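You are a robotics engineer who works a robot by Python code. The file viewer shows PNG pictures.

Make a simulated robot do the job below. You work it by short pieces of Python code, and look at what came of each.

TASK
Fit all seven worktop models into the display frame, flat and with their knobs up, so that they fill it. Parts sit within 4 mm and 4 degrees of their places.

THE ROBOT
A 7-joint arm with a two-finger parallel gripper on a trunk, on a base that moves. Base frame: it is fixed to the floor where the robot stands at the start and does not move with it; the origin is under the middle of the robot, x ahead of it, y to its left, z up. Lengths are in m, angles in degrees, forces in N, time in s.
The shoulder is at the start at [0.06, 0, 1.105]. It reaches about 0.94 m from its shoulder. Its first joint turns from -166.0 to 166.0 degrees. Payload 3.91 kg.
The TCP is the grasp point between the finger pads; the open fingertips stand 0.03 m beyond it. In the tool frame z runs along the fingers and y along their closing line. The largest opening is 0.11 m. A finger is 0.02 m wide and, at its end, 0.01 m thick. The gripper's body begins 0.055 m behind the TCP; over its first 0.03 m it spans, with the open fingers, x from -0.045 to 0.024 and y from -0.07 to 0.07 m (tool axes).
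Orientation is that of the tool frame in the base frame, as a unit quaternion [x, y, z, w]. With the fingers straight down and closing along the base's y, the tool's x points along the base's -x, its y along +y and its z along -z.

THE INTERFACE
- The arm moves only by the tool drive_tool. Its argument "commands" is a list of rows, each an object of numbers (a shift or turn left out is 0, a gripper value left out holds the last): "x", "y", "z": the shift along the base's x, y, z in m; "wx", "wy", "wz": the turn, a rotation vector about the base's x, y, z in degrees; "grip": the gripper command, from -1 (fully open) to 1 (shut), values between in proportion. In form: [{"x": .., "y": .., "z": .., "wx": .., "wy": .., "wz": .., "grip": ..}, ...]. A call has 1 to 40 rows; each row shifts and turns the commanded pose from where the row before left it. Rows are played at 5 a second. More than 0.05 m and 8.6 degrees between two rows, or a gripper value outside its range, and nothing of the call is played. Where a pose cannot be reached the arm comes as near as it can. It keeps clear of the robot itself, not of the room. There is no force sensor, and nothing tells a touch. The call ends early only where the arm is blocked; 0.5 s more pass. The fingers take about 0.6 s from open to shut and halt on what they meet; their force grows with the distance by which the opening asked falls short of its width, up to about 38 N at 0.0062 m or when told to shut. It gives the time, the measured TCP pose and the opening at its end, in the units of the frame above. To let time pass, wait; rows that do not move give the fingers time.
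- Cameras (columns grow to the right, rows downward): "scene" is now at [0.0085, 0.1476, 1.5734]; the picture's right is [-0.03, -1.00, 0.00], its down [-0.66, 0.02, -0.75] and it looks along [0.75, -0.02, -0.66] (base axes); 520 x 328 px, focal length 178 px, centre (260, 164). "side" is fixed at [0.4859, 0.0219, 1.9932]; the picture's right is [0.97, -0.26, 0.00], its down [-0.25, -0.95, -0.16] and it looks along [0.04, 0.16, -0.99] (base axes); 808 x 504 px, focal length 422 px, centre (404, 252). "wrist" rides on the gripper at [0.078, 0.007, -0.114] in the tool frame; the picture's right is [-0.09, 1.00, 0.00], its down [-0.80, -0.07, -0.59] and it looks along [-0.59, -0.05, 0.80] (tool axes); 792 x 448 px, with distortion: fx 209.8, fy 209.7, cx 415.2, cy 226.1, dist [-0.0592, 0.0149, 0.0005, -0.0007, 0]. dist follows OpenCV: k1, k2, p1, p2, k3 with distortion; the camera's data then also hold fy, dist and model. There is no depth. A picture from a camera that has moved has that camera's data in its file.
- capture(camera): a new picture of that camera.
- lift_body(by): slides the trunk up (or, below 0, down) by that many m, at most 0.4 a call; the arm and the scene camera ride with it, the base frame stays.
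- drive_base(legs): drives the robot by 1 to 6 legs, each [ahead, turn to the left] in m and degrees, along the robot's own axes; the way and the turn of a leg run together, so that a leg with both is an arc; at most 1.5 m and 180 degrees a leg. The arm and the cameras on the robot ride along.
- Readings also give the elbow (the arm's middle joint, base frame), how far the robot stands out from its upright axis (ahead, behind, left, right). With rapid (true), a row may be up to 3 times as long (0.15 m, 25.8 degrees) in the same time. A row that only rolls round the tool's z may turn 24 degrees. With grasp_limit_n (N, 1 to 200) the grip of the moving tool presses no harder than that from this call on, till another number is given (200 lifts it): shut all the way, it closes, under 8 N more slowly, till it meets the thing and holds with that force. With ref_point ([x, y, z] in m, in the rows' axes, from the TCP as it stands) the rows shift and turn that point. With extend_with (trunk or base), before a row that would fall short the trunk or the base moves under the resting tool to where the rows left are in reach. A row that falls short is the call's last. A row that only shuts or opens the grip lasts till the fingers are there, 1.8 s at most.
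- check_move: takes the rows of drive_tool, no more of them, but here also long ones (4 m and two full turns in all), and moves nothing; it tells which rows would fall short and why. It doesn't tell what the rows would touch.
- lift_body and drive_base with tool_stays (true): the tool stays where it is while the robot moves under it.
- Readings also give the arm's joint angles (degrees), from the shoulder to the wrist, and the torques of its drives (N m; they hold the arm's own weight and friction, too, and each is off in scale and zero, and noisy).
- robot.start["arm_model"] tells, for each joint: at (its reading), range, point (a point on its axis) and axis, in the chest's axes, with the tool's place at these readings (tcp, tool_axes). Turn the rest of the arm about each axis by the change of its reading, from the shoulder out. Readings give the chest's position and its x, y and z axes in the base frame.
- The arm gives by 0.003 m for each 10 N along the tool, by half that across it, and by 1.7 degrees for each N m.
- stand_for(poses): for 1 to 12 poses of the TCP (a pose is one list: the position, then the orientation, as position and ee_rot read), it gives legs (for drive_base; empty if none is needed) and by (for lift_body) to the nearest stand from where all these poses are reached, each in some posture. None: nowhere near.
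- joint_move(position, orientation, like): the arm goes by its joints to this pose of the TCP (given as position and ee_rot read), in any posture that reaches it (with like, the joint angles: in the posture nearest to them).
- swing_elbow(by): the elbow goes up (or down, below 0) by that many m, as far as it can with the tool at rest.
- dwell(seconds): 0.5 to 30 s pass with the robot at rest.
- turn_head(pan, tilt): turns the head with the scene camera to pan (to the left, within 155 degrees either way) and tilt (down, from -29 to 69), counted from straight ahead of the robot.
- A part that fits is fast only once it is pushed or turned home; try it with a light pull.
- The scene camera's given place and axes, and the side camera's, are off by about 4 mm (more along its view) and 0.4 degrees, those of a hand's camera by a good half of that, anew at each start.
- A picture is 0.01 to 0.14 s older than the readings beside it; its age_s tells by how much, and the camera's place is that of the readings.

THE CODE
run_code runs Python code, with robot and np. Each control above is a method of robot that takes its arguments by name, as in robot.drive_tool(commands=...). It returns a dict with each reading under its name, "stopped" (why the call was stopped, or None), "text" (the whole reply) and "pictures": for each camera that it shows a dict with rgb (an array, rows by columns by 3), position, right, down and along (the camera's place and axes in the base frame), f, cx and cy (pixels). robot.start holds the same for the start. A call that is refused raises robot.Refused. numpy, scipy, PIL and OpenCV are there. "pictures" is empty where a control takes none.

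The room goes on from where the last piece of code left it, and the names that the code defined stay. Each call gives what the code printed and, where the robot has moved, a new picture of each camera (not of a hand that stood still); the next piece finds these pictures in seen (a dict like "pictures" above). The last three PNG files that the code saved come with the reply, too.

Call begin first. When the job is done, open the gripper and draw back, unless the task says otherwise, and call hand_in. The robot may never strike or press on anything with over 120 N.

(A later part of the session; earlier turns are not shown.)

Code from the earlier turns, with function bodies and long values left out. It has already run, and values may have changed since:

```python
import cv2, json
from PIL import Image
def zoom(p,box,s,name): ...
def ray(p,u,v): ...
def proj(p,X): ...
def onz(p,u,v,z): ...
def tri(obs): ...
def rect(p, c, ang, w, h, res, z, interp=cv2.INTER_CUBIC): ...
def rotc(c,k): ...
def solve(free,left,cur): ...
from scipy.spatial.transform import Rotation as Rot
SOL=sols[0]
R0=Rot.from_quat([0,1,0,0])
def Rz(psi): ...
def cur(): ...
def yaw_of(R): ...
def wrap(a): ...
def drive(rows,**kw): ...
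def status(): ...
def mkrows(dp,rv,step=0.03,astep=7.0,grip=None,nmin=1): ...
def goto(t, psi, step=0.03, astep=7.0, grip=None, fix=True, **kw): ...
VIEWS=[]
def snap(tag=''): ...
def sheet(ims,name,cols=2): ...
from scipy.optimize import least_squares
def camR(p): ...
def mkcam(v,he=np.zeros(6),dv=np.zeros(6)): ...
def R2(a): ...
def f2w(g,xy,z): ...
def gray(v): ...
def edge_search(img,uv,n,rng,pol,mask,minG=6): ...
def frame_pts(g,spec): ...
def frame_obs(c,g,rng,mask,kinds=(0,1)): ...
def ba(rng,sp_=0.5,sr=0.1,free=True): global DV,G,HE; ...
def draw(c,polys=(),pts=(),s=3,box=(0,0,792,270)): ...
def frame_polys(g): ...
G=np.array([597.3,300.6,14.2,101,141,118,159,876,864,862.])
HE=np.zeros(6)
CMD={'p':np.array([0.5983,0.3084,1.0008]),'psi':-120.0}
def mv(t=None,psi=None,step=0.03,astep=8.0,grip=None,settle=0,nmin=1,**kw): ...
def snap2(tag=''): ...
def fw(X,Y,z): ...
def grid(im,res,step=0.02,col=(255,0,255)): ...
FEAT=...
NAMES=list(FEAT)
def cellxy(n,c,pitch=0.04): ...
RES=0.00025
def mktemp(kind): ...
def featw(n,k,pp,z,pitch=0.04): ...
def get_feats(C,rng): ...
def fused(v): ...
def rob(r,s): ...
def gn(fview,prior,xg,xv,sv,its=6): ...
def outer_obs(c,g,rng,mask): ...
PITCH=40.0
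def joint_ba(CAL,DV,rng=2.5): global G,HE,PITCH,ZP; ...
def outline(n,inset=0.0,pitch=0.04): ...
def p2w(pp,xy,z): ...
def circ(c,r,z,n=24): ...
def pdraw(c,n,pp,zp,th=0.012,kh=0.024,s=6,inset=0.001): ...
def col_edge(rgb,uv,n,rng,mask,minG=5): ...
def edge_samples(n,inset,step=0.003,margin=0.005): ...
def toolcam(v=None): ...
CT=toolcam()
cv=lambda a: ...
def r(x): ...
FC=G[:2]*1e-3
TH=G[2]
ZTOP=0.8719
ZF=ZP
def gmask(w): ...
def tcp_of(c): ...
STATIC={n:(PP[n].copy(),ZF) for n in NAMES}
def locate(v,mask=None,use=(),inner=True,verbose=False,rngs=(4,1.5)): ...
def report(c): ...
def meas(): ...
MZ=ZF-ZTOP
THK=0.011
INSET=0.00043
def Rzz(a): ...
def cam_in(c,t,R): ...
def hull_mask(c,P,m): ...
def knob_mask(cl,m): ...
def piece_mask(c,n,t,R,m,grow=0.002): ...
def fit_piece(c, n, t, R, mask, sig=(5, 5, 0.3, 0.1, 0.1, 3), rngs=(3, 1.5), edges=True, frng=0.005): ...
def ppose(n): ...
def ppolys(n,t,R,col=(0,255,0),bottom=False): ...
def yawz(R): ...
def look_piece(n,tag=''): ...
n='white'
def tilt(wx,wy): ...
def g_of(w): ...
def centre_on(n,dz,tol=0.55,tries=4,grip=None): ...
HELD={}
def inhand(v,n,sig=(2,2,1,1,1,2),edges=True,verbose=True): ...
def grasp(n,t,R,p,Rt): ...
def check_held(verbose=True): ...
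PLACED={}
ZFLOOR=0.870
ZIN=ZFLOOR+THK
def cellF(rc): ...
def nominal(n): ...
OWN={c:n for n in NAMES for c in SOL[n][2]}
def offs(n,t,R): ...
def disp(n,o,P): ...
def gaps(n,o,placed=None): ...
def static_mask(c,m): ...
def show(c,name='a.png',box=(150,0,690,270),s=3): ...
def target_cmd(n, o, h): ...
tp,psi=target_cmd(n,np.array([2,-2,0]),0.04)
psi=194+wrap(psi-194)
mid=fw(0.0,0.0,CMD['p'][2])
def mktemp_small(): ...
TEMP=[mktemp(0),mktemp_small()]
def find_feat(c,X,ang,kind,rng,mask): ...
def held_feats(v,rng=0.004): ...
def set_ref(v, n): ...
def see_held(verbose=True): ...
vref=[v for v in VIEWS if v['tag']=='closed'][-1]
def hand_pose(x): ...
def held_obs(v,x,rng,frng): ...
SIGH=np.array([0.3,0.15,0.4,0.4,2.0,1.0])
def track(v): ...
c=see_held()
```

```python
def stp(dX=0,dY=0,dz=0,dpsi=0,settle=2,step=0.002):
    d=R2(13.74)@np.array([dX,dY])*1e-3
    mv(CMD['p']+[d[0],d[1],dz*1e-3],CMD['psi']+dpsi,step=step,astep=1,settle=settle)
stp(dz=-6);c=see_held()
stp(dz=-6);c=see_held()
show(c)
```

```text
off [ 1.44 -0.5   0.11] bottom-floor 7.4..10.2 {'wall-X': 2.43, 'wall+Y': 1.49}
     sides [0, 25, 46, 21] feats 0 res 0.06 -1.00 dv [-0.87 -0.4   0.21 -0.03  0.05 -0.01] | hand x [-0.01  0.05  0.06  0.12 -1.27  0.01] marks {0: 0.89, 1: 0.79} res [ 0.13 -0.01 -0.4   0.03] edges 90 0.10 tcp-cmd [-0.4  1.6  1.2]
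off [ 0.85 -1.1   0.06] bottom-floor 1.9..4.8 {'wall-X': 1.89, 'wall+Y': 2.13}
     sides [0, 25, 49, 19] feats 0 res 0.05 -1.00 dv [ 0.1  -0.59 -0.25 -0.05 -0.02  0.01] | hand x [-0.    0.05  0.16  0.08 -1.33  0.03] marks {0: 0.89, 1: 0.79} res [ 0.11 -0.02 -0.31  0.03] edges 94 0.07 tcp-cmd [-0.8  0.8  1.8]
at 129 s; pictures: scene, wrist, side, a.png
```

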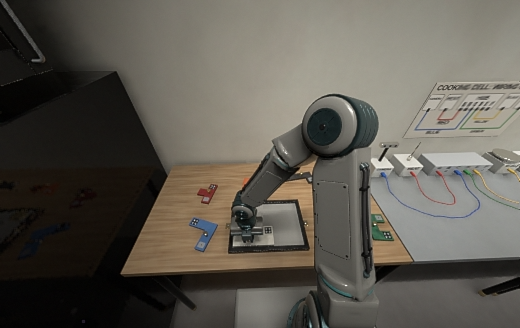

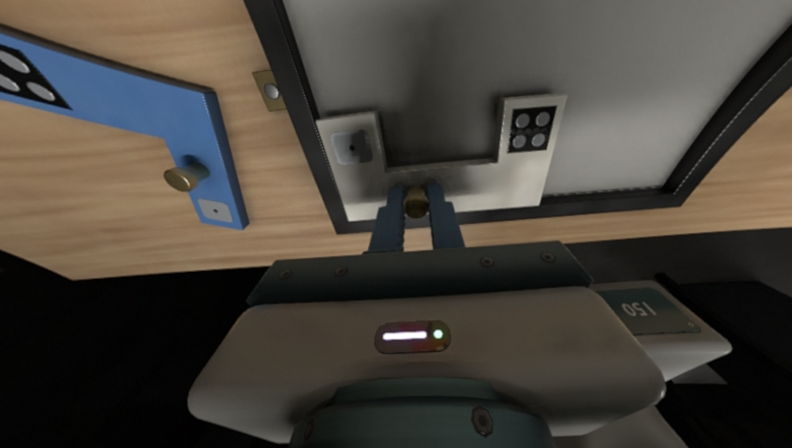

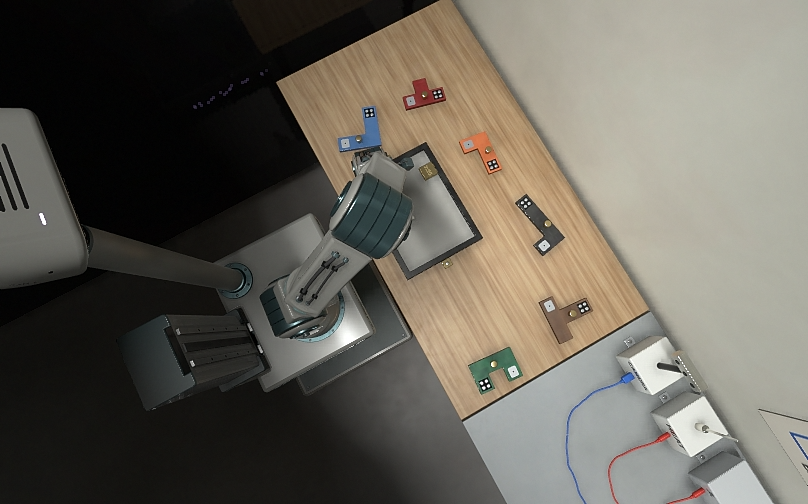

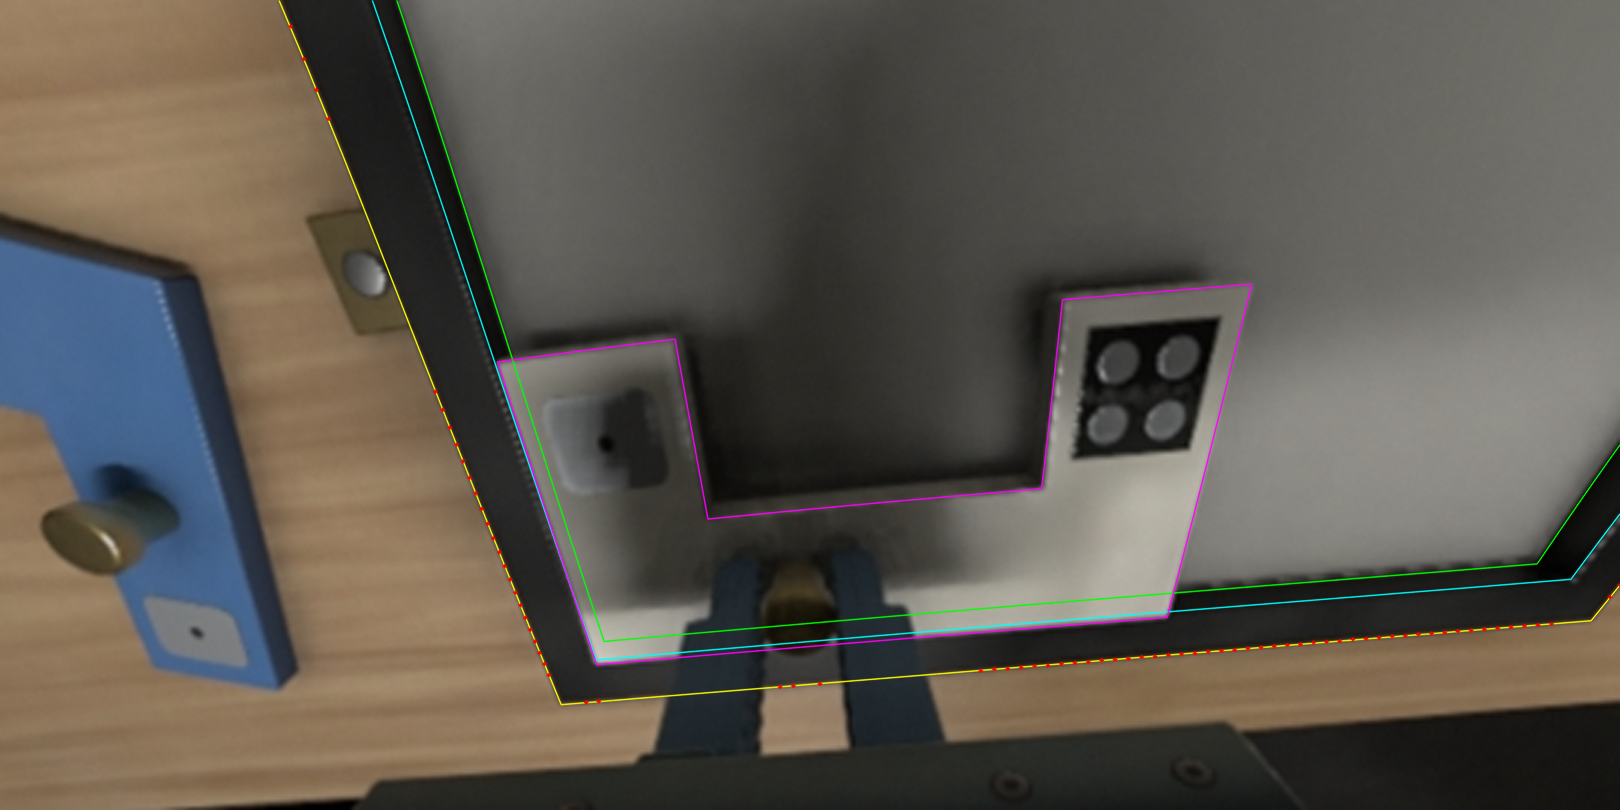

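```python
stp(-1,1,-2);c=see_held()
stp(-1,1,-1);c=see_held()
stp(-1,1,0);c=see_held()
show(c)
```

```text
off [-0.1   0.22  0.08] bottom-floor -0.5..2.1 {'wall-X': 0.92, 'wall+Y': 0.8}
     sides [0, 25, 50, 18] feats 0 res 0.06 -1.00 dv [-0.4  -0.15 -0.54  0.    0.02 -0.02] | hand x [-0.03  0.06  0.16  0.08 -1.37  0.02] marks {0: 0.89, 1: 0.8} res [ 0.13  0.01 -0.33 -0.01] edges 98 0.08 tcp-cmd [-0.9  1.1  1.3]
off [-0.88  0.8  -0.03] bottom-floor -1.5..1.1 {'wall-X': 0.17, 'wall+Y': 0.29}
     sides [0, 24, 50, 17] feats 0 res 0.06 -1.00 dv [-0.39  0.47  0.23  0.01  0.02 -0.03] | hand x [-0.03  0.07  0.16  0.11 -1.3   0.07] marks {0: 0.9, 1: 0.8} res [ 0.11 -0.   -0.34 -0.01] edges 99 0.08 tcp-cmd [-0.6  0.8  1.3]
off [-1.    0.77 -0.03] bottom-floor -1.5..1.2 {'wall-X': 0.05, 'wall+Y': 0.32}
     sides [0, 24, 49, 17] feats 0 res 0.07 -1.00 dv [-0.31  0.44  0.17  0.01  0.01 -0.03] | hand x [-0.04  0.07  0.16  0.11 -1.3   0.07] marks {0: 0.9, 1: 0.8} res [ 0.13 -0.01 -0.34 -0.  ] edges 99 0.09 tcp-cmd [0.5 0.  1.3]
at 132 s; pictures: scene, wrist, side, a.png
```

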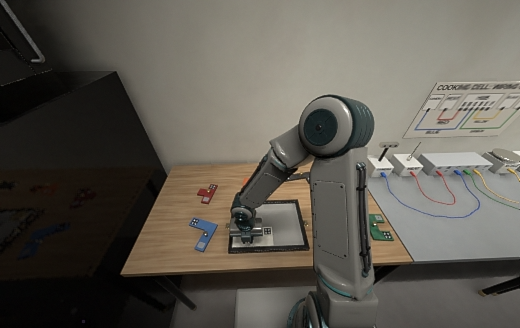

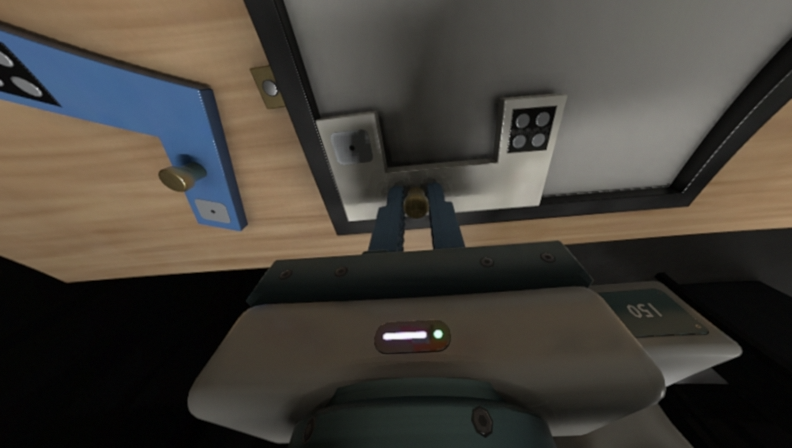

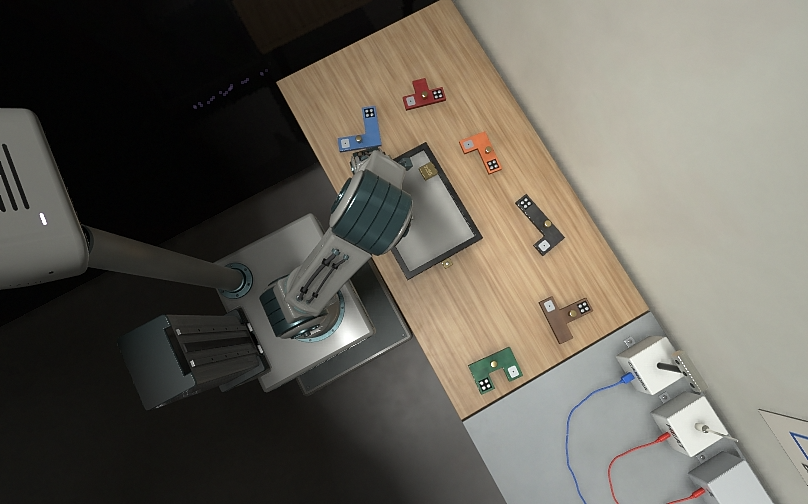

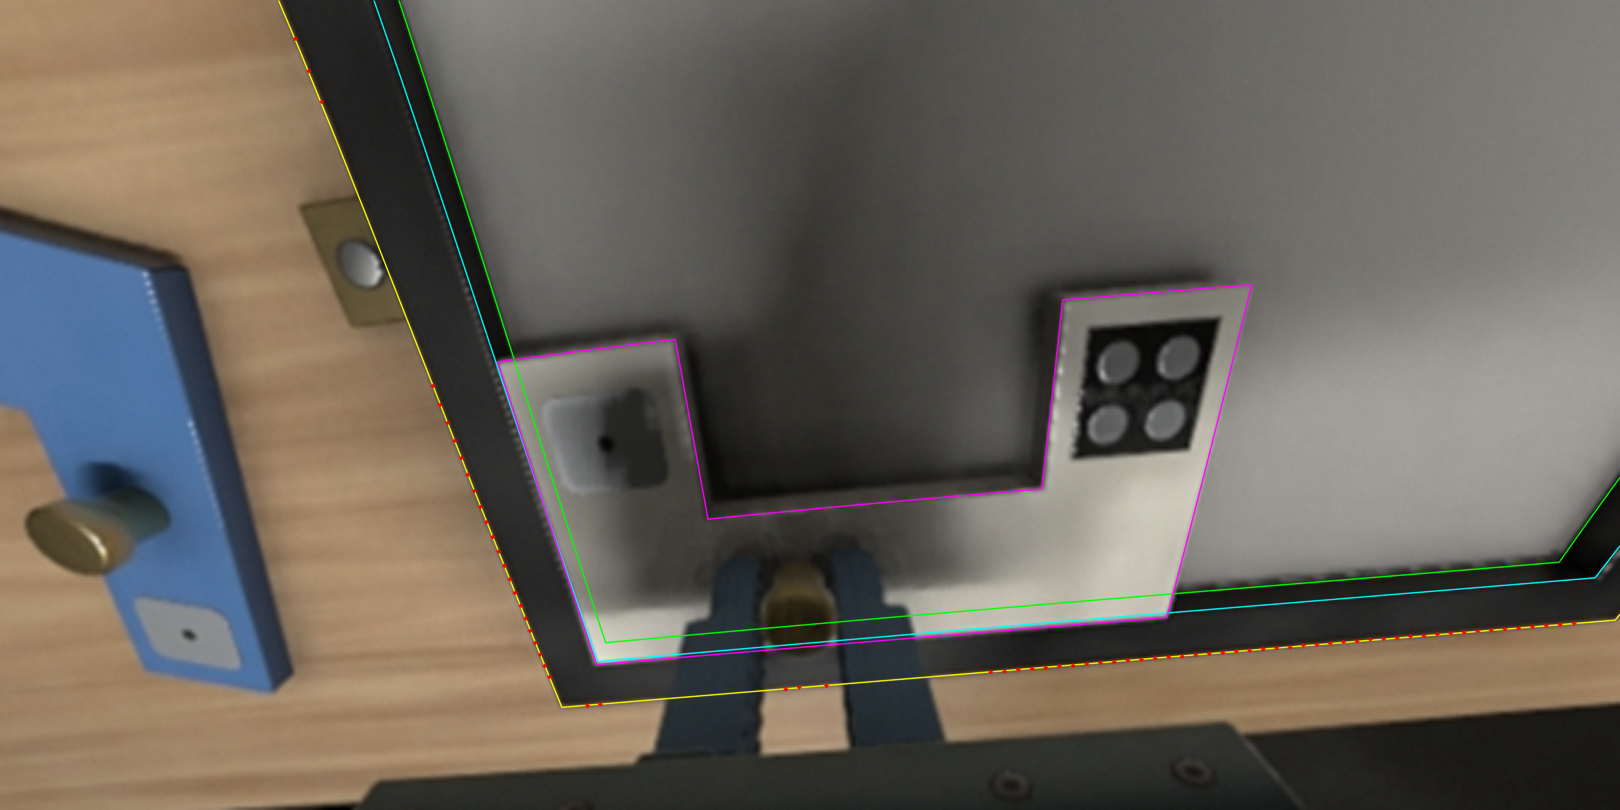

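```python
stp(1,-1,-1);c=see_held()
stp(0,0,-1);c=see_held()
def measure_placed(n,v,t,R,zsig=0.5,verbose=True):
    m=gmask(v['opening']);m2=m.copy();c0=mkcam(fused(v),HE);static_mask(c0,m2);knob_mask(cam_in(c0,t,R),m2)
    c=locate(v,m2,use=[k for k in PLACED if k!=n])
    t,R,inf=fit_piece(c,n,np.array([t[0],t[1],ZIN]),Rzz(yawz(R)),m,sig=(3,3,zsig,0.05,0.05,2),edges=False,frng=0.003)
    if verbose:print(n,'off',np.round(offs(n,t,R),2),'z %.2f'%(t[2]*1e3),inf['info'],'|',c['info'])
    return c,t,R
def set_placed(n,o):
    xy,a=nominal(n);w=FC*1e3+R2(TH)@(xy+o[:2]);PLACED[n]=np.array(o,float);STATIC[n]=(np.array([w[0],w[1],TH+a+o[2]]),ZIN+MZ)
def release(c,w=0.034):
    n=HELD['n']
    drive([{'grip':g_of(0.021)}]*2+[{'grip':g_of(w)}]*2)
    v=snap2('released');print('opening',v['opening']);cc,t,R=measure_placed(n,v,c['t'],c['Rp'],2)
    mv(CMD['p']+[0,0,0.03],step=0.008,settle=1);mv(CMD['p']+[0,0,0.02],settle=2)
    v=snap2('above');cc,t,R=measure_placed(n,v,t,R,2);set_placed(n,offs(n,t,R));return cc
cc=release(c);show(cc)
```

```text
off [-0.98  0.75 -0.03] bottom-floor -1.5..1.1 {'wall-X': 0.08, 'wall+Y': 0.34}
     sides [0, 24, 50, 17] feats 0 res 0.07 -1.00 dv [-0.25  0.44  0.26 -0.    0.   -0.04] | hand x [-0.04  0.07  0.16  0.11 -1.31  0.07] marks {0: 0.9, 1: 0.8} res [ 0.13  0.   -0.33 -0.01] edges 99 0.09 tcp-cmd [-0.6  0.7  2.3]
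off [-0.93  0.88 -0.01] bottom-floor -1.8..0.0 {'wall-X': 0.16, 'wall+Y': 0.22}
     sides [0, 24, 50, 17] feats 0 res 0.07 -1.00 dv [-0.93 -0.45 -0.44 -0.02  0.04 -0.04] | hand x [-0.06  0.06  0.19  0.14 -1.    0.06] marks {0: 0.92, 1: 0.79} res [ 0.12 -0.01 -0.31 -0.01] edges 99 0.07 tcp-cmd [-0.7  0.8  2.5]
opening 0.0339
white off [-1.12  0.68  0.02] z 879.00 white feats [0, 1] edges 0 res -1.00 [ 0.  0. -0.  0.] x [ 0.19  0.2  -2.   -0.   -0.    0.03] | sides [0, 24, 49, 16] feats 0 res 0.06 -1.00 dv [-0.13  0.09  0.06 -0.02 -0.   -0.03]
white off [-0.59  0.61 -0.16] z 880.95 white feats [1] edges 0 res -1.00 [-0.  0.] x [-0.53  0.07 -0.05  0.   -0.   -0.18] | sides [0, 27, 42, 22] feats 0 res 0.07 -1.00 dv [-0.08 -0.42 -0.07 -0.04 -0.01  0.02]
at 137 s; pictures: scene, wrist, side, a.png
```

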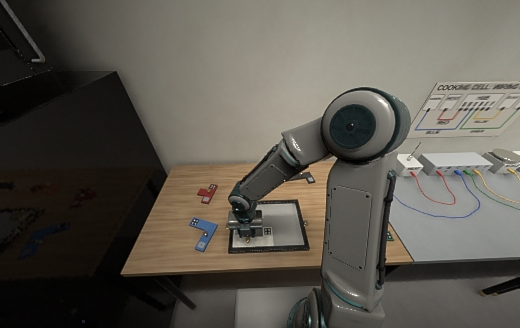

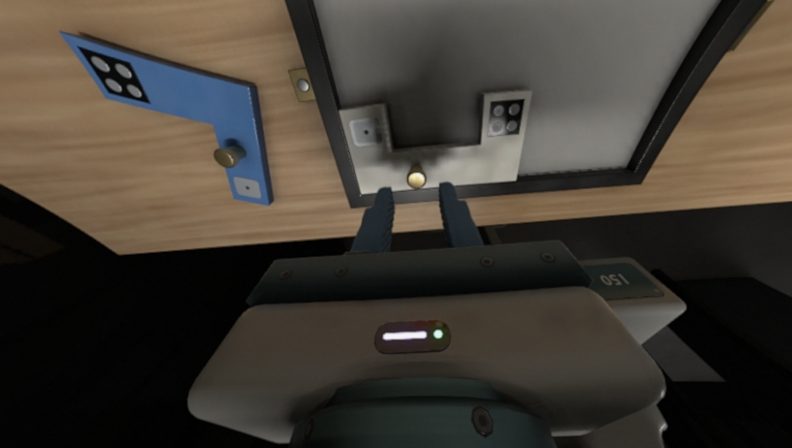

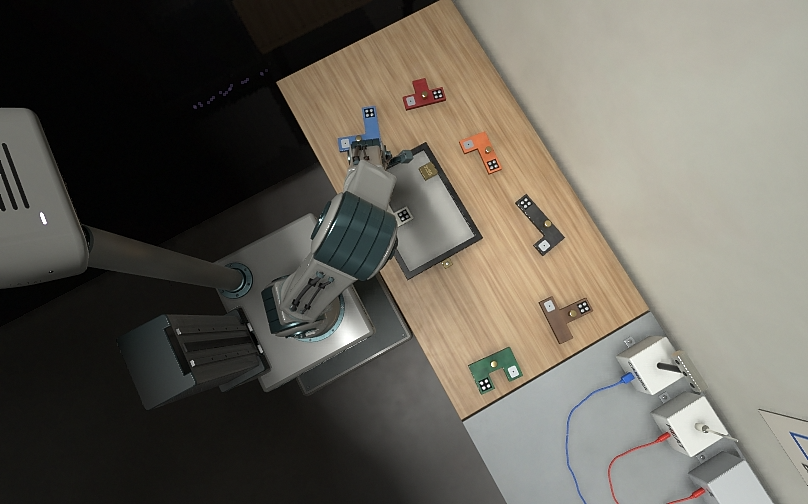

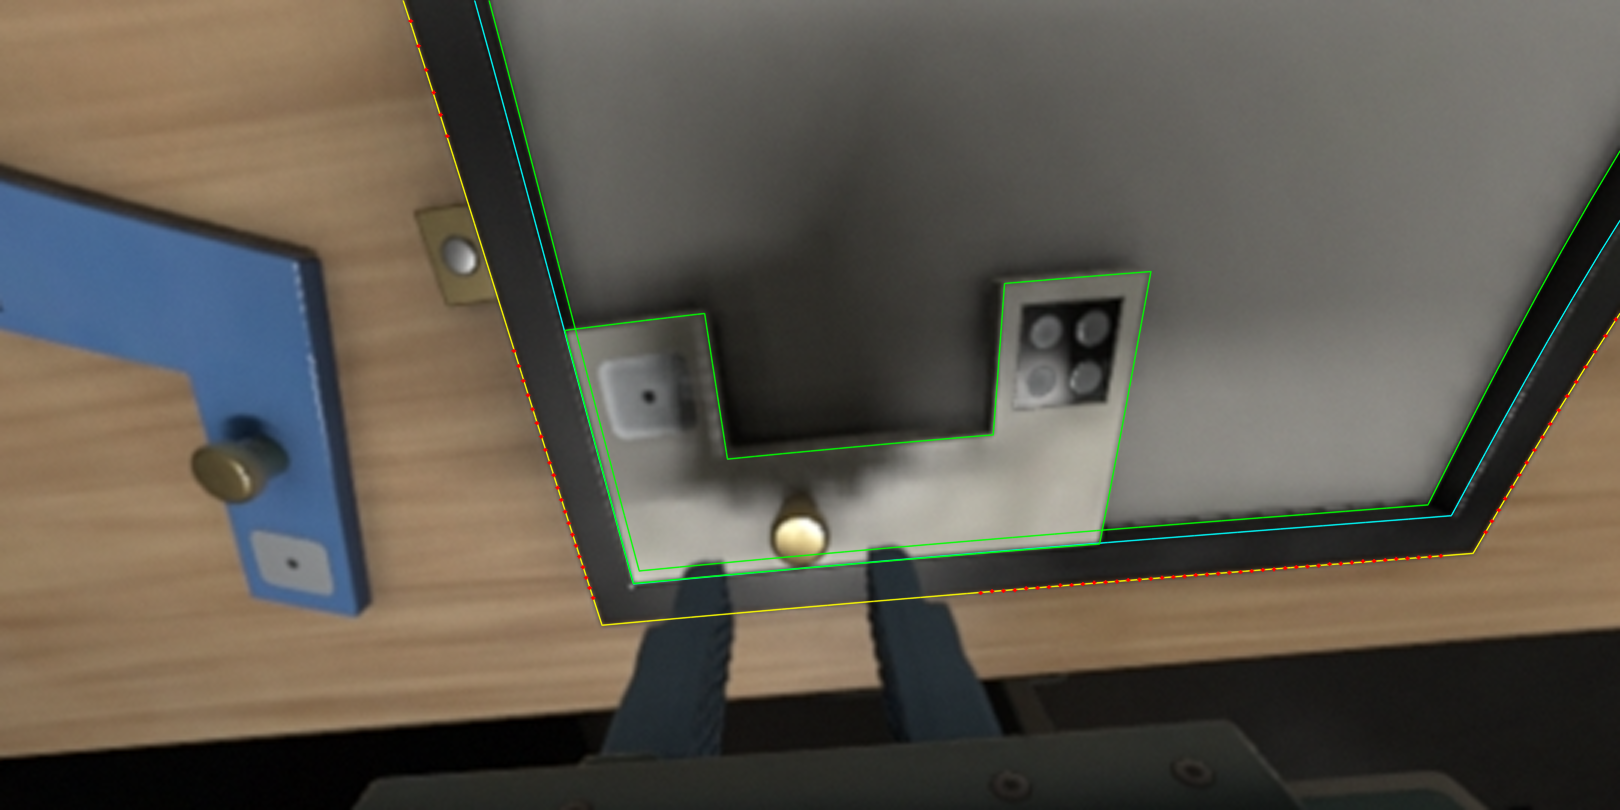

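```python
def survey_fit(vs,names,fitz=False):
    global ZIN
    FV=[fused(v) for v in vs];dvs=np.zeros((len(vs),6))
    xg=np.concatenate([[ZIN*1e3]]+[PLACED[k] for k in names]);m0=xg.copy();s0=np.r_[2.0 if fitz else 0.01,np.tile([1.5,1.5,1.0],len(names))]
    def fpos(nm,k,o,z):
        xy,a=nominal(nm);w=FC*1e3+R2(TH)@(xy+o[:2]);return featw(nm,k,np.array([w[0],w[1],TH+a+o[2]]),z*1e-3+MZ,PITCH*1e-3)
    for rng in (3,1.5):
        E=[];F=[]
        for i,v in enumerate(FV):
            c=mkcam(v,HE,dvs[i]);m=gmask(v['opening']);static_mask(c,m);E.append(outer_obs(c,G,rng,m));f=[]
            for j,nm in enumerate(names):
                for k in (0,1):
                    r=find_feat(c,fpos(nm,k,xg[1+3*j:4+3*j],xg[0]),TH,k,0.003,m)
                    if r is not None and r[1]>0.85:f.append((j,k,r[0]))
            F.append(f)
        def fv(i,x,dv,raw=False):
            c=mkcam(FV[i],HE,dv);sp,uv,nn=E[i];r1=((proj(c,frame_pts(G,sp)[0])-uv)*nn).sum(1)
            r2=np.concatenate([proj(c,fpos(names[j],k,x[1+3*j:4+3*j],x[0]))-u for j,k,u in F[i]]) if F[i] else np.zeros(0)
            if raw:return r1,r2
            return np.r_[r1,r2],np.r_[1/0.7**2/(1+(r1/0.3)**2),1/0.12**2/(1+(r2/0.3)**2)]
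        xg,dvs,sd=gn(fv,(m0,s0),xg,dvs,np.array([.6,.6,.6,.08,.08,.08]),8)
    rr=[fv(i,xg,dvs[i],True) for i in range(len(vs))]
    ZIN=xg[0]*1e-3
    print('z %.2f'%xg[0],'marks',[len(f) for f in F],'res',np.round([np.median(abs(r[0])) for r in rr],2),np.round([abs(r[1]).max() if len(r[1]) else -1 for r in rr],2))
    for j,nm in enumerate(names): set_placed(nm,xg[1+3*j:4+3*j])
    for j,nm in enumerate(names): print(' ',nm,np.round(PLACED[nm],2),'sd',np.round(sd[1+3*j:4+3*j],2),gaps(nm,PLACED[nm]))
    C_=[mkcam(v,HE,dvs[i]) for i,v in enumerate(FV)]
    for c,e in zip(C_,E):c['edges']=e[1]
    return C_
def survey(spots,names=None,fitz=False):
    vs=[]
    for X,Y,z,psi in spots:
        mv(fw(X,Y,z),psi,settle=2);vs.append(snap2('survey'))
    return survey_fit(vs,list(PLACED) if names is None else names,fitz)
set_placed('white',np.array([-1,0.8,0]))
Cs=survey([(-0.02,0.02,1.0,104),(-0.01,0.05,0.97,59),(-0.01,0.05,0.98,14)],fitz=True);status()
show(Cs[-1])
```

```text
z 880.06 marks [2, 2, 2] res [0.05 0.08 0.1 ] [0.03 0.02 0.03]
  white [-0.42  0.87 -0.09] sd [0.09 0.13 0.05] {'wall-X': 0.53, 'wall+Y': 0.2}
t 143.1 p [0.5732 0.3483 0.9811] yaw 14.14 tilt [0.1  0.13] open 0.0339 q [-14.8, 18.5, 11.3, 127.4, -6.2, 34.5, 30.2] chestz 1.104
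at 143 s; pictures: scene, wrist, side, a.png
```

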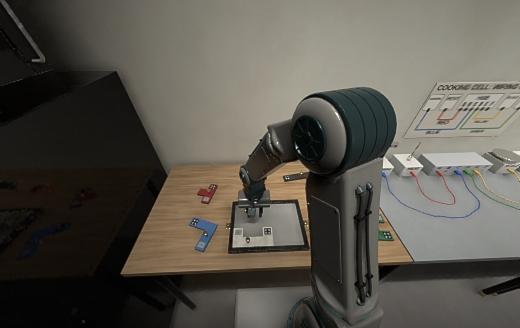

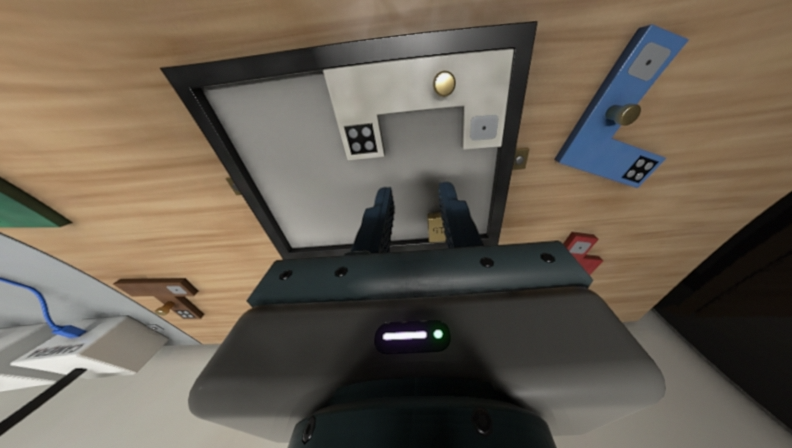

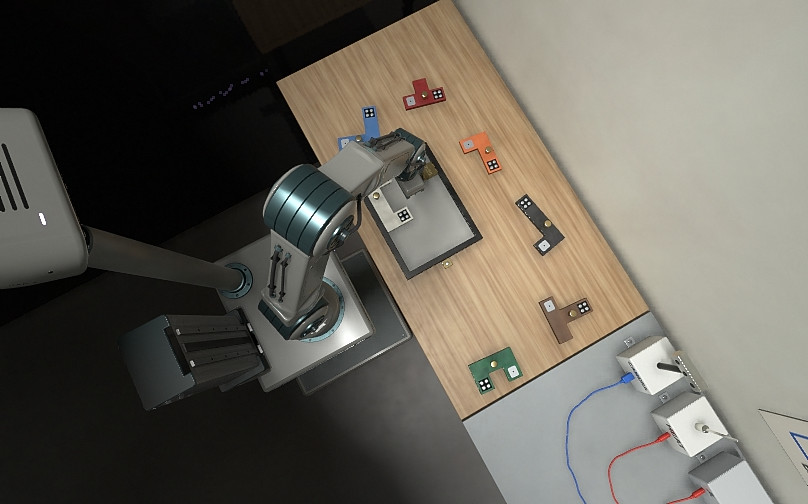

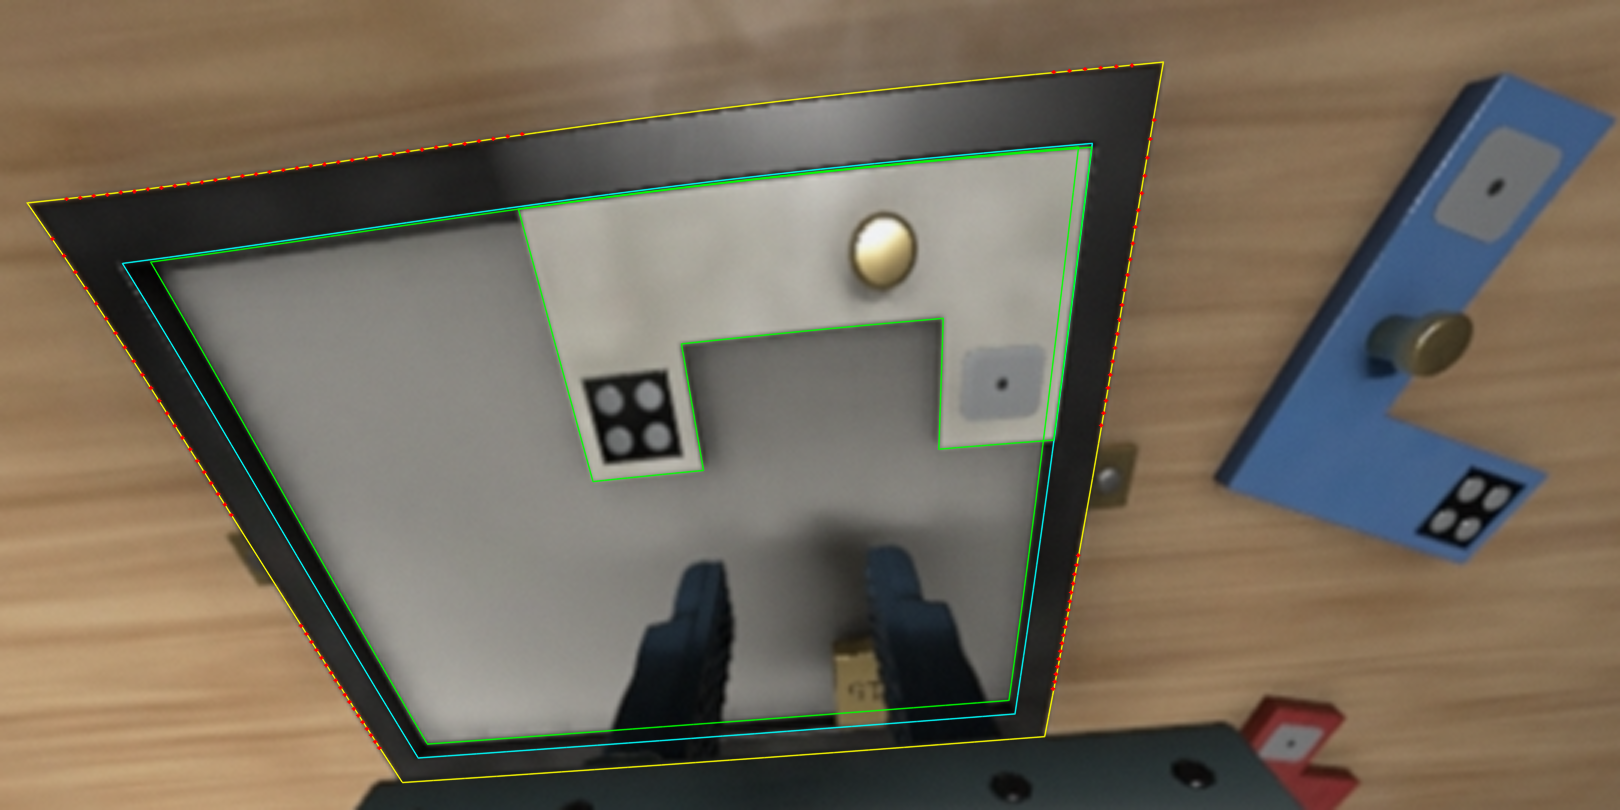

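```python
ZFLOOR=ZIN-THK
vs=[v for v in VIEWS if v['tag'] in('released','above','survey')]
for v in vs:
    cc,t,R=measure_placed('white',v,*ppose('white'),zsig=0.02)
old=PLACED['white'].copy()
Cs=survey_fit(vs,['white'],True)
for c in Cs:
    m=gmask(c['opening']);static_mask(c,m);sp,uv,nn=outer_obs(c,G,1.5,m);r=((uv-proj(c,frame_pts(G,sp)[0]))*nn).sum(1)
    print(c['tag'],round(c['psi']),[(sd,round(float(np.median(r[sp[:,0]==sd])),2)) for sd in range(4) if (sp[:,0]==sd).sum()>3])
ims=[]
for c in (Cs[0],Cs[1],Cs[2],Cs[4]):
    im=rect(c,fw(-0.09,0.10,0),TH,0.12,0.07,0.00015,0.880);ims.append(grid(im,0.00015,0.01))
sheet(ims,'a.png')
```

```text
white off [-0.94  0.77 -0.02] z 880.04 white feats [0, 1] edges 0 res -1.00 [ 0.52  0.11 -0.53  0.14] x [ 0.51  0.1  -0.03 -0.1  -0.11  0.06] | sides [0, 24, 49, 16] feats 0 res 0.06 -1.00 dv [-0.13  0.09  0.06 -0.02 -0.   -0.03]
white off [-0.68  0.74 -0.05] z 880.06 white feats [1] edges 0 res -1.00 [-0. -0.] x [ 0.26  0.13  0.   -0.    0.    0.04] | sides [0, 27, 42, 22] feats 0 res 0.07 -1.00 dv [-0.08 -0.42 -0.07 -0.04 -0.01  0.02]
white off [-0.34  0.41 -0.09] z 880.06 white feats [0, 1] edges 0 res -1.00 [ 0.  0. -0. -0.] x [-0.09  0.45  0.   -0.    0.   -0.01] | sides [65, 0, 21, 0] feats 0 res 0.05 -1.00 dv [-0.54 -0.14 -0.01 -0.01  0.05  0.04]
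white off [-0.37  0.83 -0.09] z 880.06 white feats [0, 1] edges 0 res -1.00 [ 0.01  0.01 -0.01 -0.01] x [-0.06  0.04  0.   -0.    0.   -0.01] | sides [46, 21, 18, 21] feats 0 res 0.08 -1.00 dv [-0.11 -0.2   0.68 -0.02  0.02 -0.09]
white off [-0.52  0.92 -0.07] z 880.06 white feats [0, 1] edges 0 res -1.00 [-0.  0. -0.  0.] x [ 0.09 -0.05 -0.   -0.   -0.    0.01] | sides [0, 38, 40, 40] feats 0 res 0.10 -1.00 dv [ 0.32  0.25  0.49 -0.01 -0.03  0.  ]
z 879.98 marks [1, 1, 2, 2, 2] res [0.11 0.08 0.05 0.07 0.11] [0.06 0.05 0.05 0.04 0.02]
  white [-0.5   0.93 -0.09] sd [0.08 0.1  0.05] {'wall-X': 0.45, 'wall+Y': 0.14}
released 194 [(1, -0.01), (2, -0.12), (3, 0.15)]
above 194 [(1, 0.19), (2, -0.03), (3, 0.0)]
survey 104 [(0, -0.01), (2, 0.04)]
survey 59 [(0, 0.04), (1, -0.12), (2, 0.18), (3, -0.04)]
survey 14 [(1, -0.08), (2, -0.0), (3, -0.01)]
at 143 s; pictures: a.png
```

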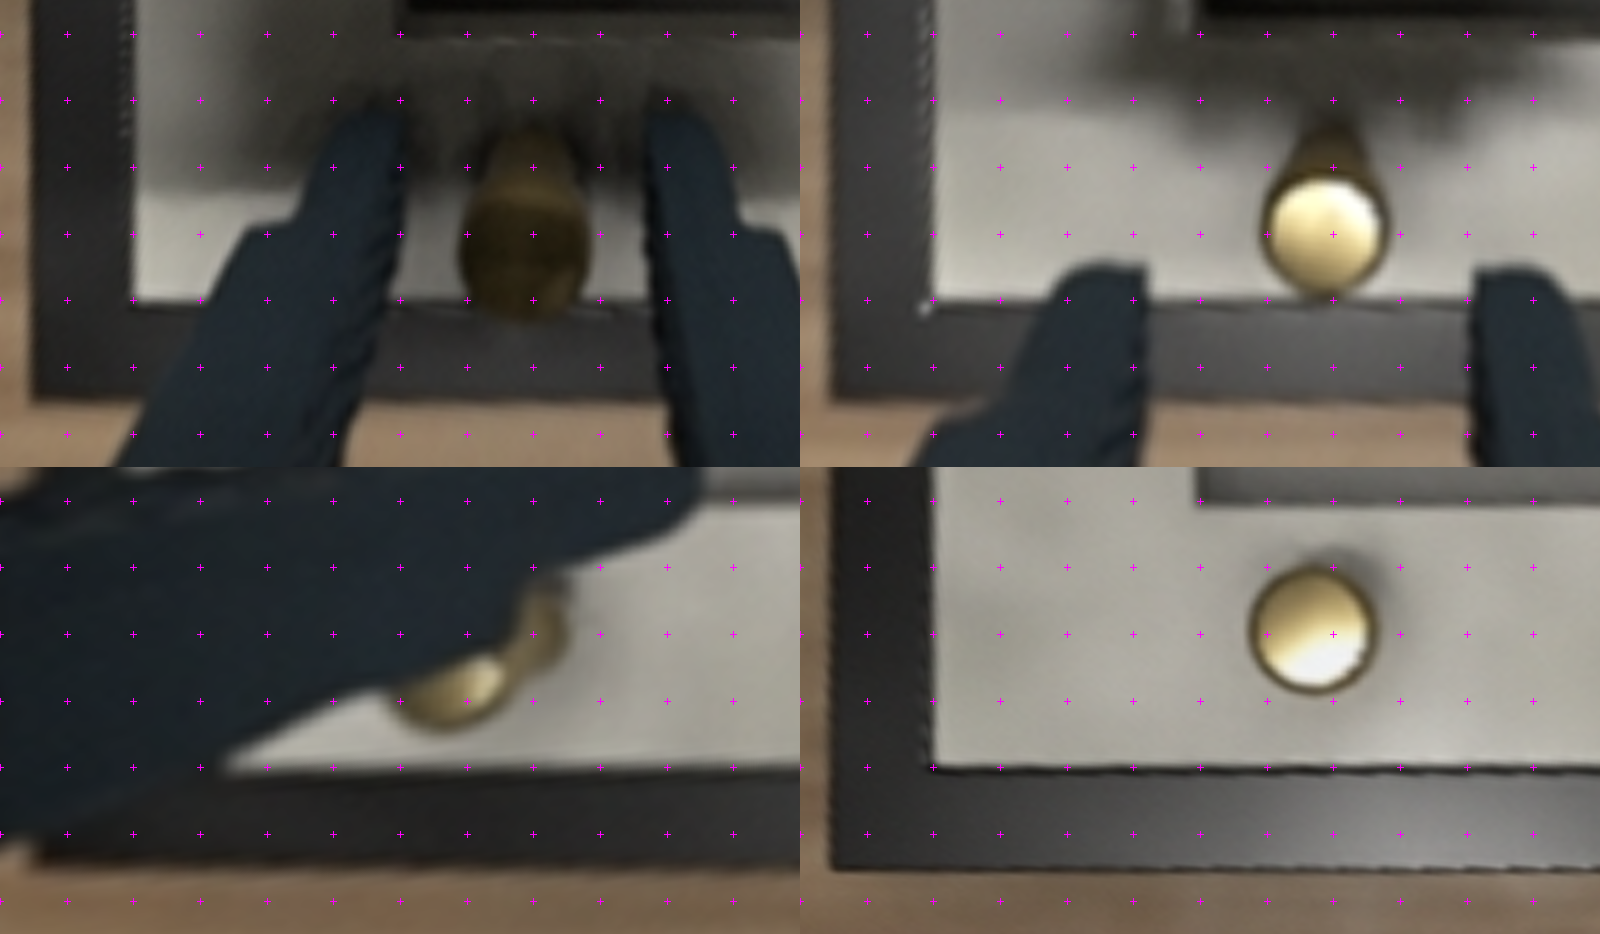

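```python
def pick_psi(n,psi_place):
    rot=TH+nominal(n)[1]-STATIC[n][0][2]
    return psi_place-rot
def level(c_or_Rt):
    tz=np.degrees(c_or_Rt.as_matrix()[:2,2]);return tz
def approach(n,psi,z=0.975):
    t,R=ppose(n)
    if CMD['p'][2]<z: mv([CMD['p'][0],CMD['p'][1],z])
    mv([t[0],t[1],z],psi,grip=g_of(0.036));mv([t[0],t[1],0.94],settle=2)
    c,t,R,p,Rt,inf=look_piece(n);STATIC[n]=(np.array([t[0]*1e3,t[1]*1e3,yawz(R)]),ZF);status()
    return c,t,R,p,Rt,inf
def pick(n):
    c,t,R,p,Rt,inf=centre_on(n,0.058,tol=1.0,tries=2)
    c,t,R,p,Rt,inf=centre_on(n,0.0313,tol=0.7)
    HELD.clear();HELD.update(n=n,t=Rt.inv().apply(t-p),R=Rt.inv()*R)
    drive([{'grip':1.0}]);drive([{'x':0.0}]*3);v=snap2('closed');print('opening',v['opening']);set_ref(v,n);HELD['x']=np.zeros(6)
    for dz,st in ((0.004,0.002),(0.008,0.002),(0.042,0.004)):
        mv(CMD['p']+[0,0,dz],step=st,settle=1);v=snap2('lift');print(v['opening'],track(v))
        if v['opening']<0.012: raise RuntimeError('slipped')
    HELD['old']=STATIC.pop(n)
    return v
n='orange';PSI=TH+125
pp=pick_psi(n,PSI);print(pp)
c,t,R,p,Rt,inf=approach(n,pp)
Image.fromarray(draw(c,ppolys(n,t,R),[(inf['uv'],(255,0,0))],4,(230,30,630,270))).save('a.png')
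```

```text
41.95113271578292
orange feats [0, 1] edges 73 res 0.25 [ 0.09 -0.03 -0.01 -0.01] x [ 0.45 -0.41 -0.62 -0.    0.02  0.08]
 knob-tcp (mm) [  2.73  -2.68 -69.13] piece yaw 7.03 tool yaw 42.01 tool tilt [ 0.04 -0.04]
t 146.3 p [0.8262 0.4131 0.9406] yaw 41.94 tilt [ 0.15 -0.07] open 0.0361 q [-6.5, 52.5, 15.3, 72.7, -14.6, 56.7, -4.2] chestz 1.1058
at 146 s; pictures: scene, wrist, side, a.png
```

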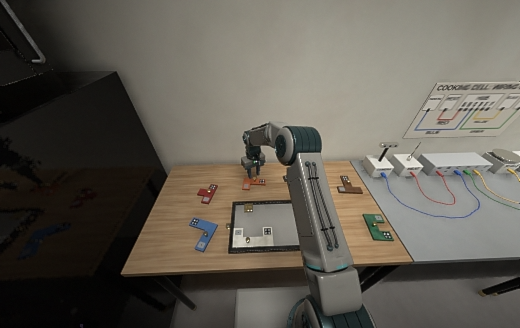

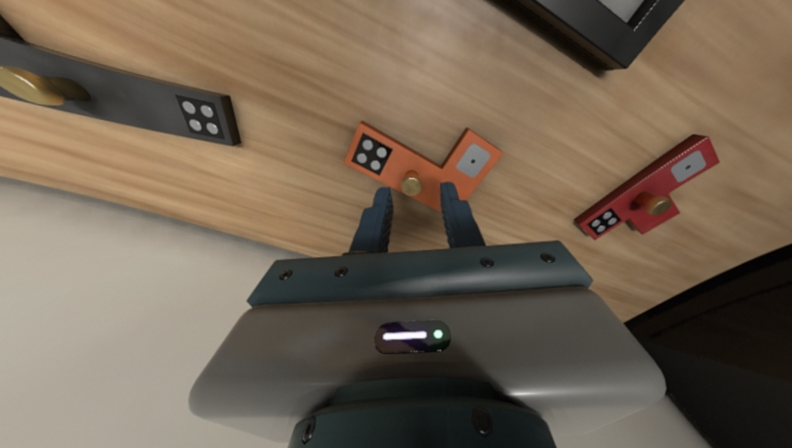

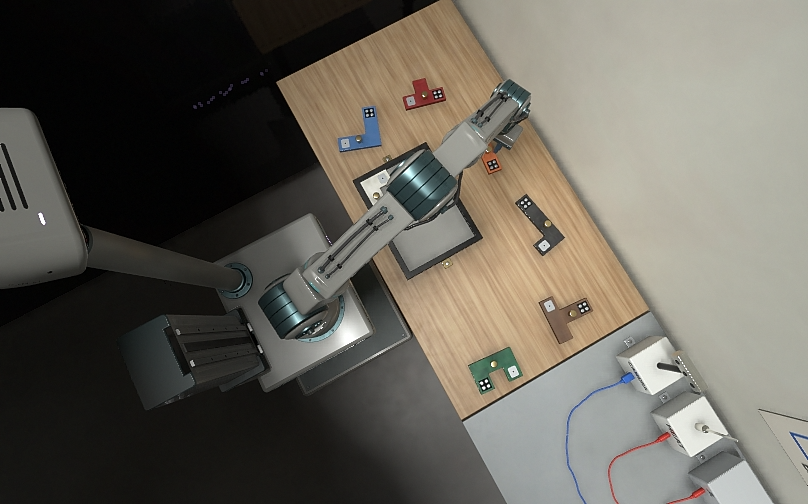

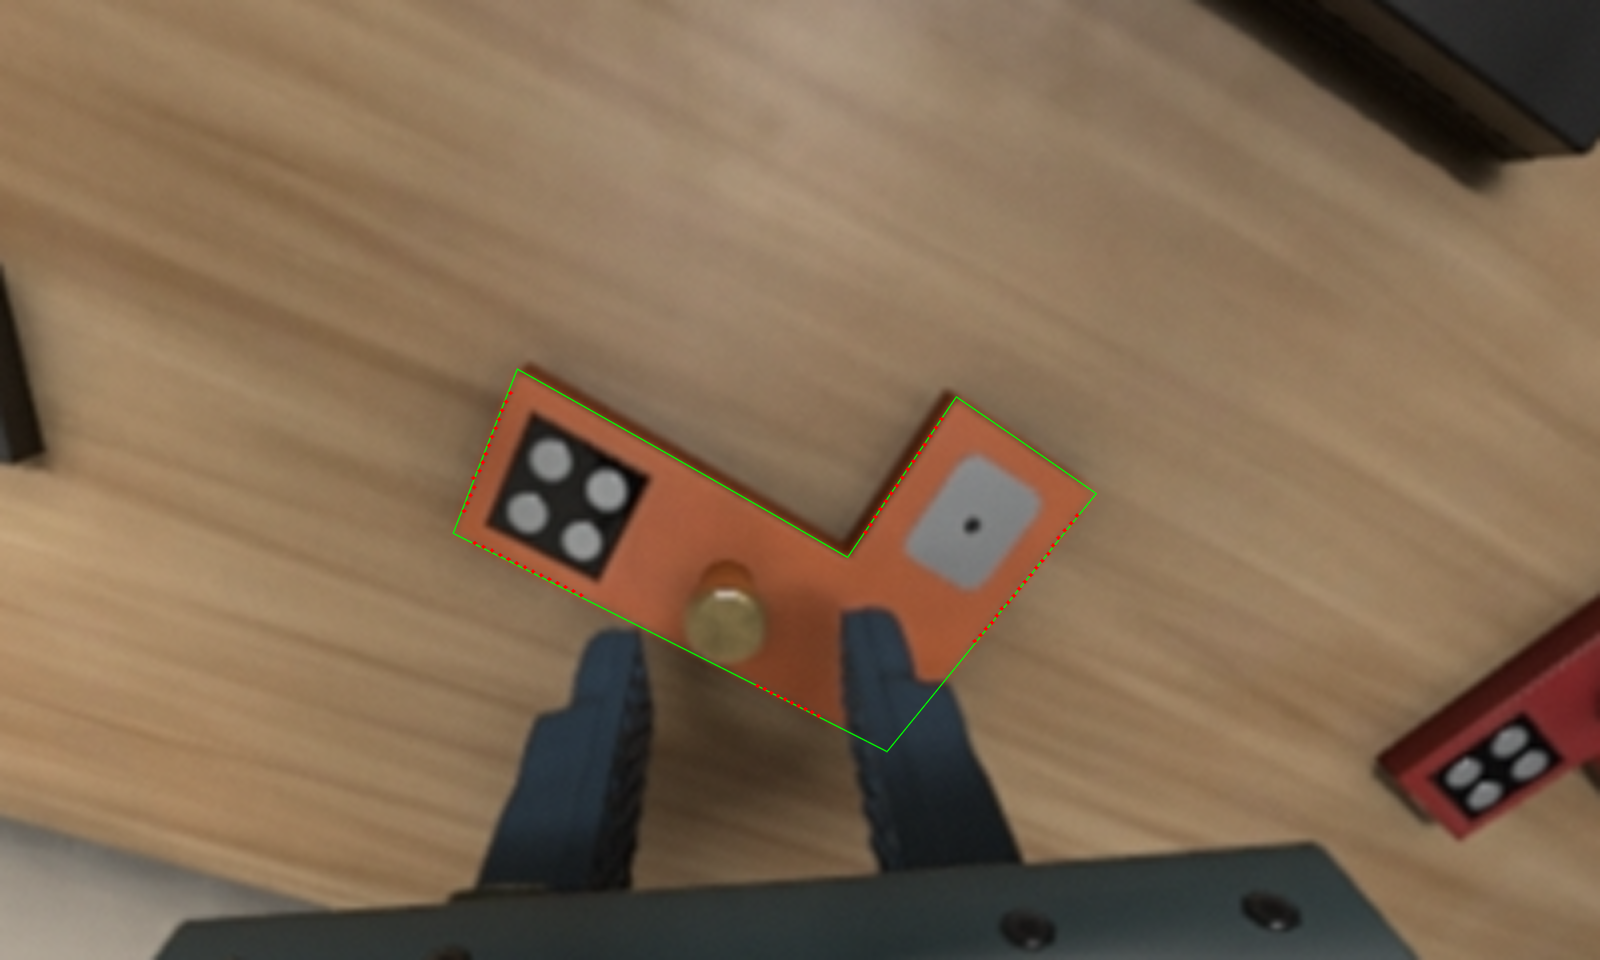

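```python
v=pick(n)
def carry(n,o,psi_hint,h=0.045,via=None):
    tp,psi=target_cmd(n,np.array(o,float),h);psi=psi_hint+wrap(psi-psi_hint)
    z=CMD['p'][2]
    for w,ps in (via or []): mv([w[0],w[1],z],ps,step=0.02,astep=6)
    mv([tp[0],tp[1],z],psi,step=0.02,astep=6,settle=2);status()
    return see_held()
c=carry(n,[-0.2,0.3,0],PSI);show(c)
```

```text
orange feats [0, 1] edges 73 res 0.26 [ 0.09 -0.03 -0.01 -0.01] x [-0.   -0.   -0.61 -0.01  0.02 -0.  ]
 knob-tcp (mm) [  2.73  -2.68 -69.13] piece yaw 7.03 tool yaw 42.01 tool tilt [ 0.04 -0.04]
orange feats [0, 1] edges 71 res 0.21 [ 0.11 -0.02 -0.03 -0.  ] x [ 0.34  0.51  0.3   0.    0.02 -0.1 ]
 knob-tcp (mm) [ -0.81   0.11 -58.36] piece yaw 6.93 tool yaw 41.91 tool tilt [ 0.02 -0.02]
orange feats [0, 1] edges 71 res 0.18 [ 0.11 -0.02 -0.03  0.  ] x [ 0.35  0.5   0.3   0.    0.02 -0.1 ]
 knob-tcp (mm) [ -0.81   0.1  -58.36] piece yaw 6.93 tool yaw 41.91 tool tilt [ 0.02 -0.02]
orange feats [1] edges 93 res 0.08 [-0.01 -0.  ] x [ 0.84  1.65  0.01 -0.    0.    0.09]
 knob-tcp (mm) [ -1.14   1.53 -31.82] piece yaw 7.12 tool yaw 41.95 tool tilt [ 0.06 -0.02]
orange feats [1] edges 93 res 0.09 [0.01 0.02] x [ 0.07  1.66 -1.5  -0.   -0.01  0.02]
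 knob-tcp (mm) [  1.07  -0.26 -30.32] piece yaw 7.05 tool yaw 41.93 tool tilt [-0.06 -0.  ]
orange feats [1] edges 94 res 0.11 [0.   0.02] x [ 0.25  1.4  -0.25 -0.    0.    0.03]
 knob-tcp (mm) [ -0.23   0.24 -31.54] piece yaw 7.06 tool yaw 41.92 tool tilt [-0.01 -0.03]
opening 0.0167
ref orange feats [0, 1] edges 98 res 0.18 [ 0.07  0.04 -0.04 -0.  ] x [ 0.   -0.41  0.18  0.    0.02 -0.05] [ 0.22 -0.   31.06] [ 0.02 -0.02] [0, 1]
0.0167 hand x [-0.06 -0.02  0.07 -0.03  0.35  0.02] marks {0: 0.98, 1: 0.99} res [ 0.04  0.   -0.   -0.01] edges 56 0.14
0.0167 hand x [-0.01 -0.01 -0.03  0.03  0.2   0.04] marks {0: 0.98, 1: 0.99} res [ 0.01  0.01 -0.   -0.  ] edges 47 0.10
0.0167 hand x [-0.01 -0.03 -0.02  0.04  0.22  0.05] marks {0: 0.98, 1: 0.99} res [0.   0.   0.01 0.  ] edges 55 0.05
t 160.1 p [0.6049 0.431  0.9557] yaw 139.50 tilt [-0.18  0.19] open 0.0167 q [1.5, 36.0, 40.5, 113.4, -33.7, 42.9, -66.7] chestz 1.1042
off [0.   2.36 0.21] bottom-floor 44.2..44.9 {'wall+Y': -1.47, 'white-X': 1.34, 'wall+X': 1.03, 'block-Y': 3.43}
     sides [0, 0, 46, 0] feats 1 res 0.09 0.07 dv [-0.08 -0.54  0.02  0.01  0.    0.06] | hand x [ 0.07 -0.01 -0.01  0.04  0.57  0.19] marks {0: 0.95, 1: 0.99} res [-0.01  0.    0.   -0.  ] edges 54 0.07 tcp-cmd [-0.4  2.1 -0.3]
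at 160 s; pictures: scene, wrist, side, a.png
```

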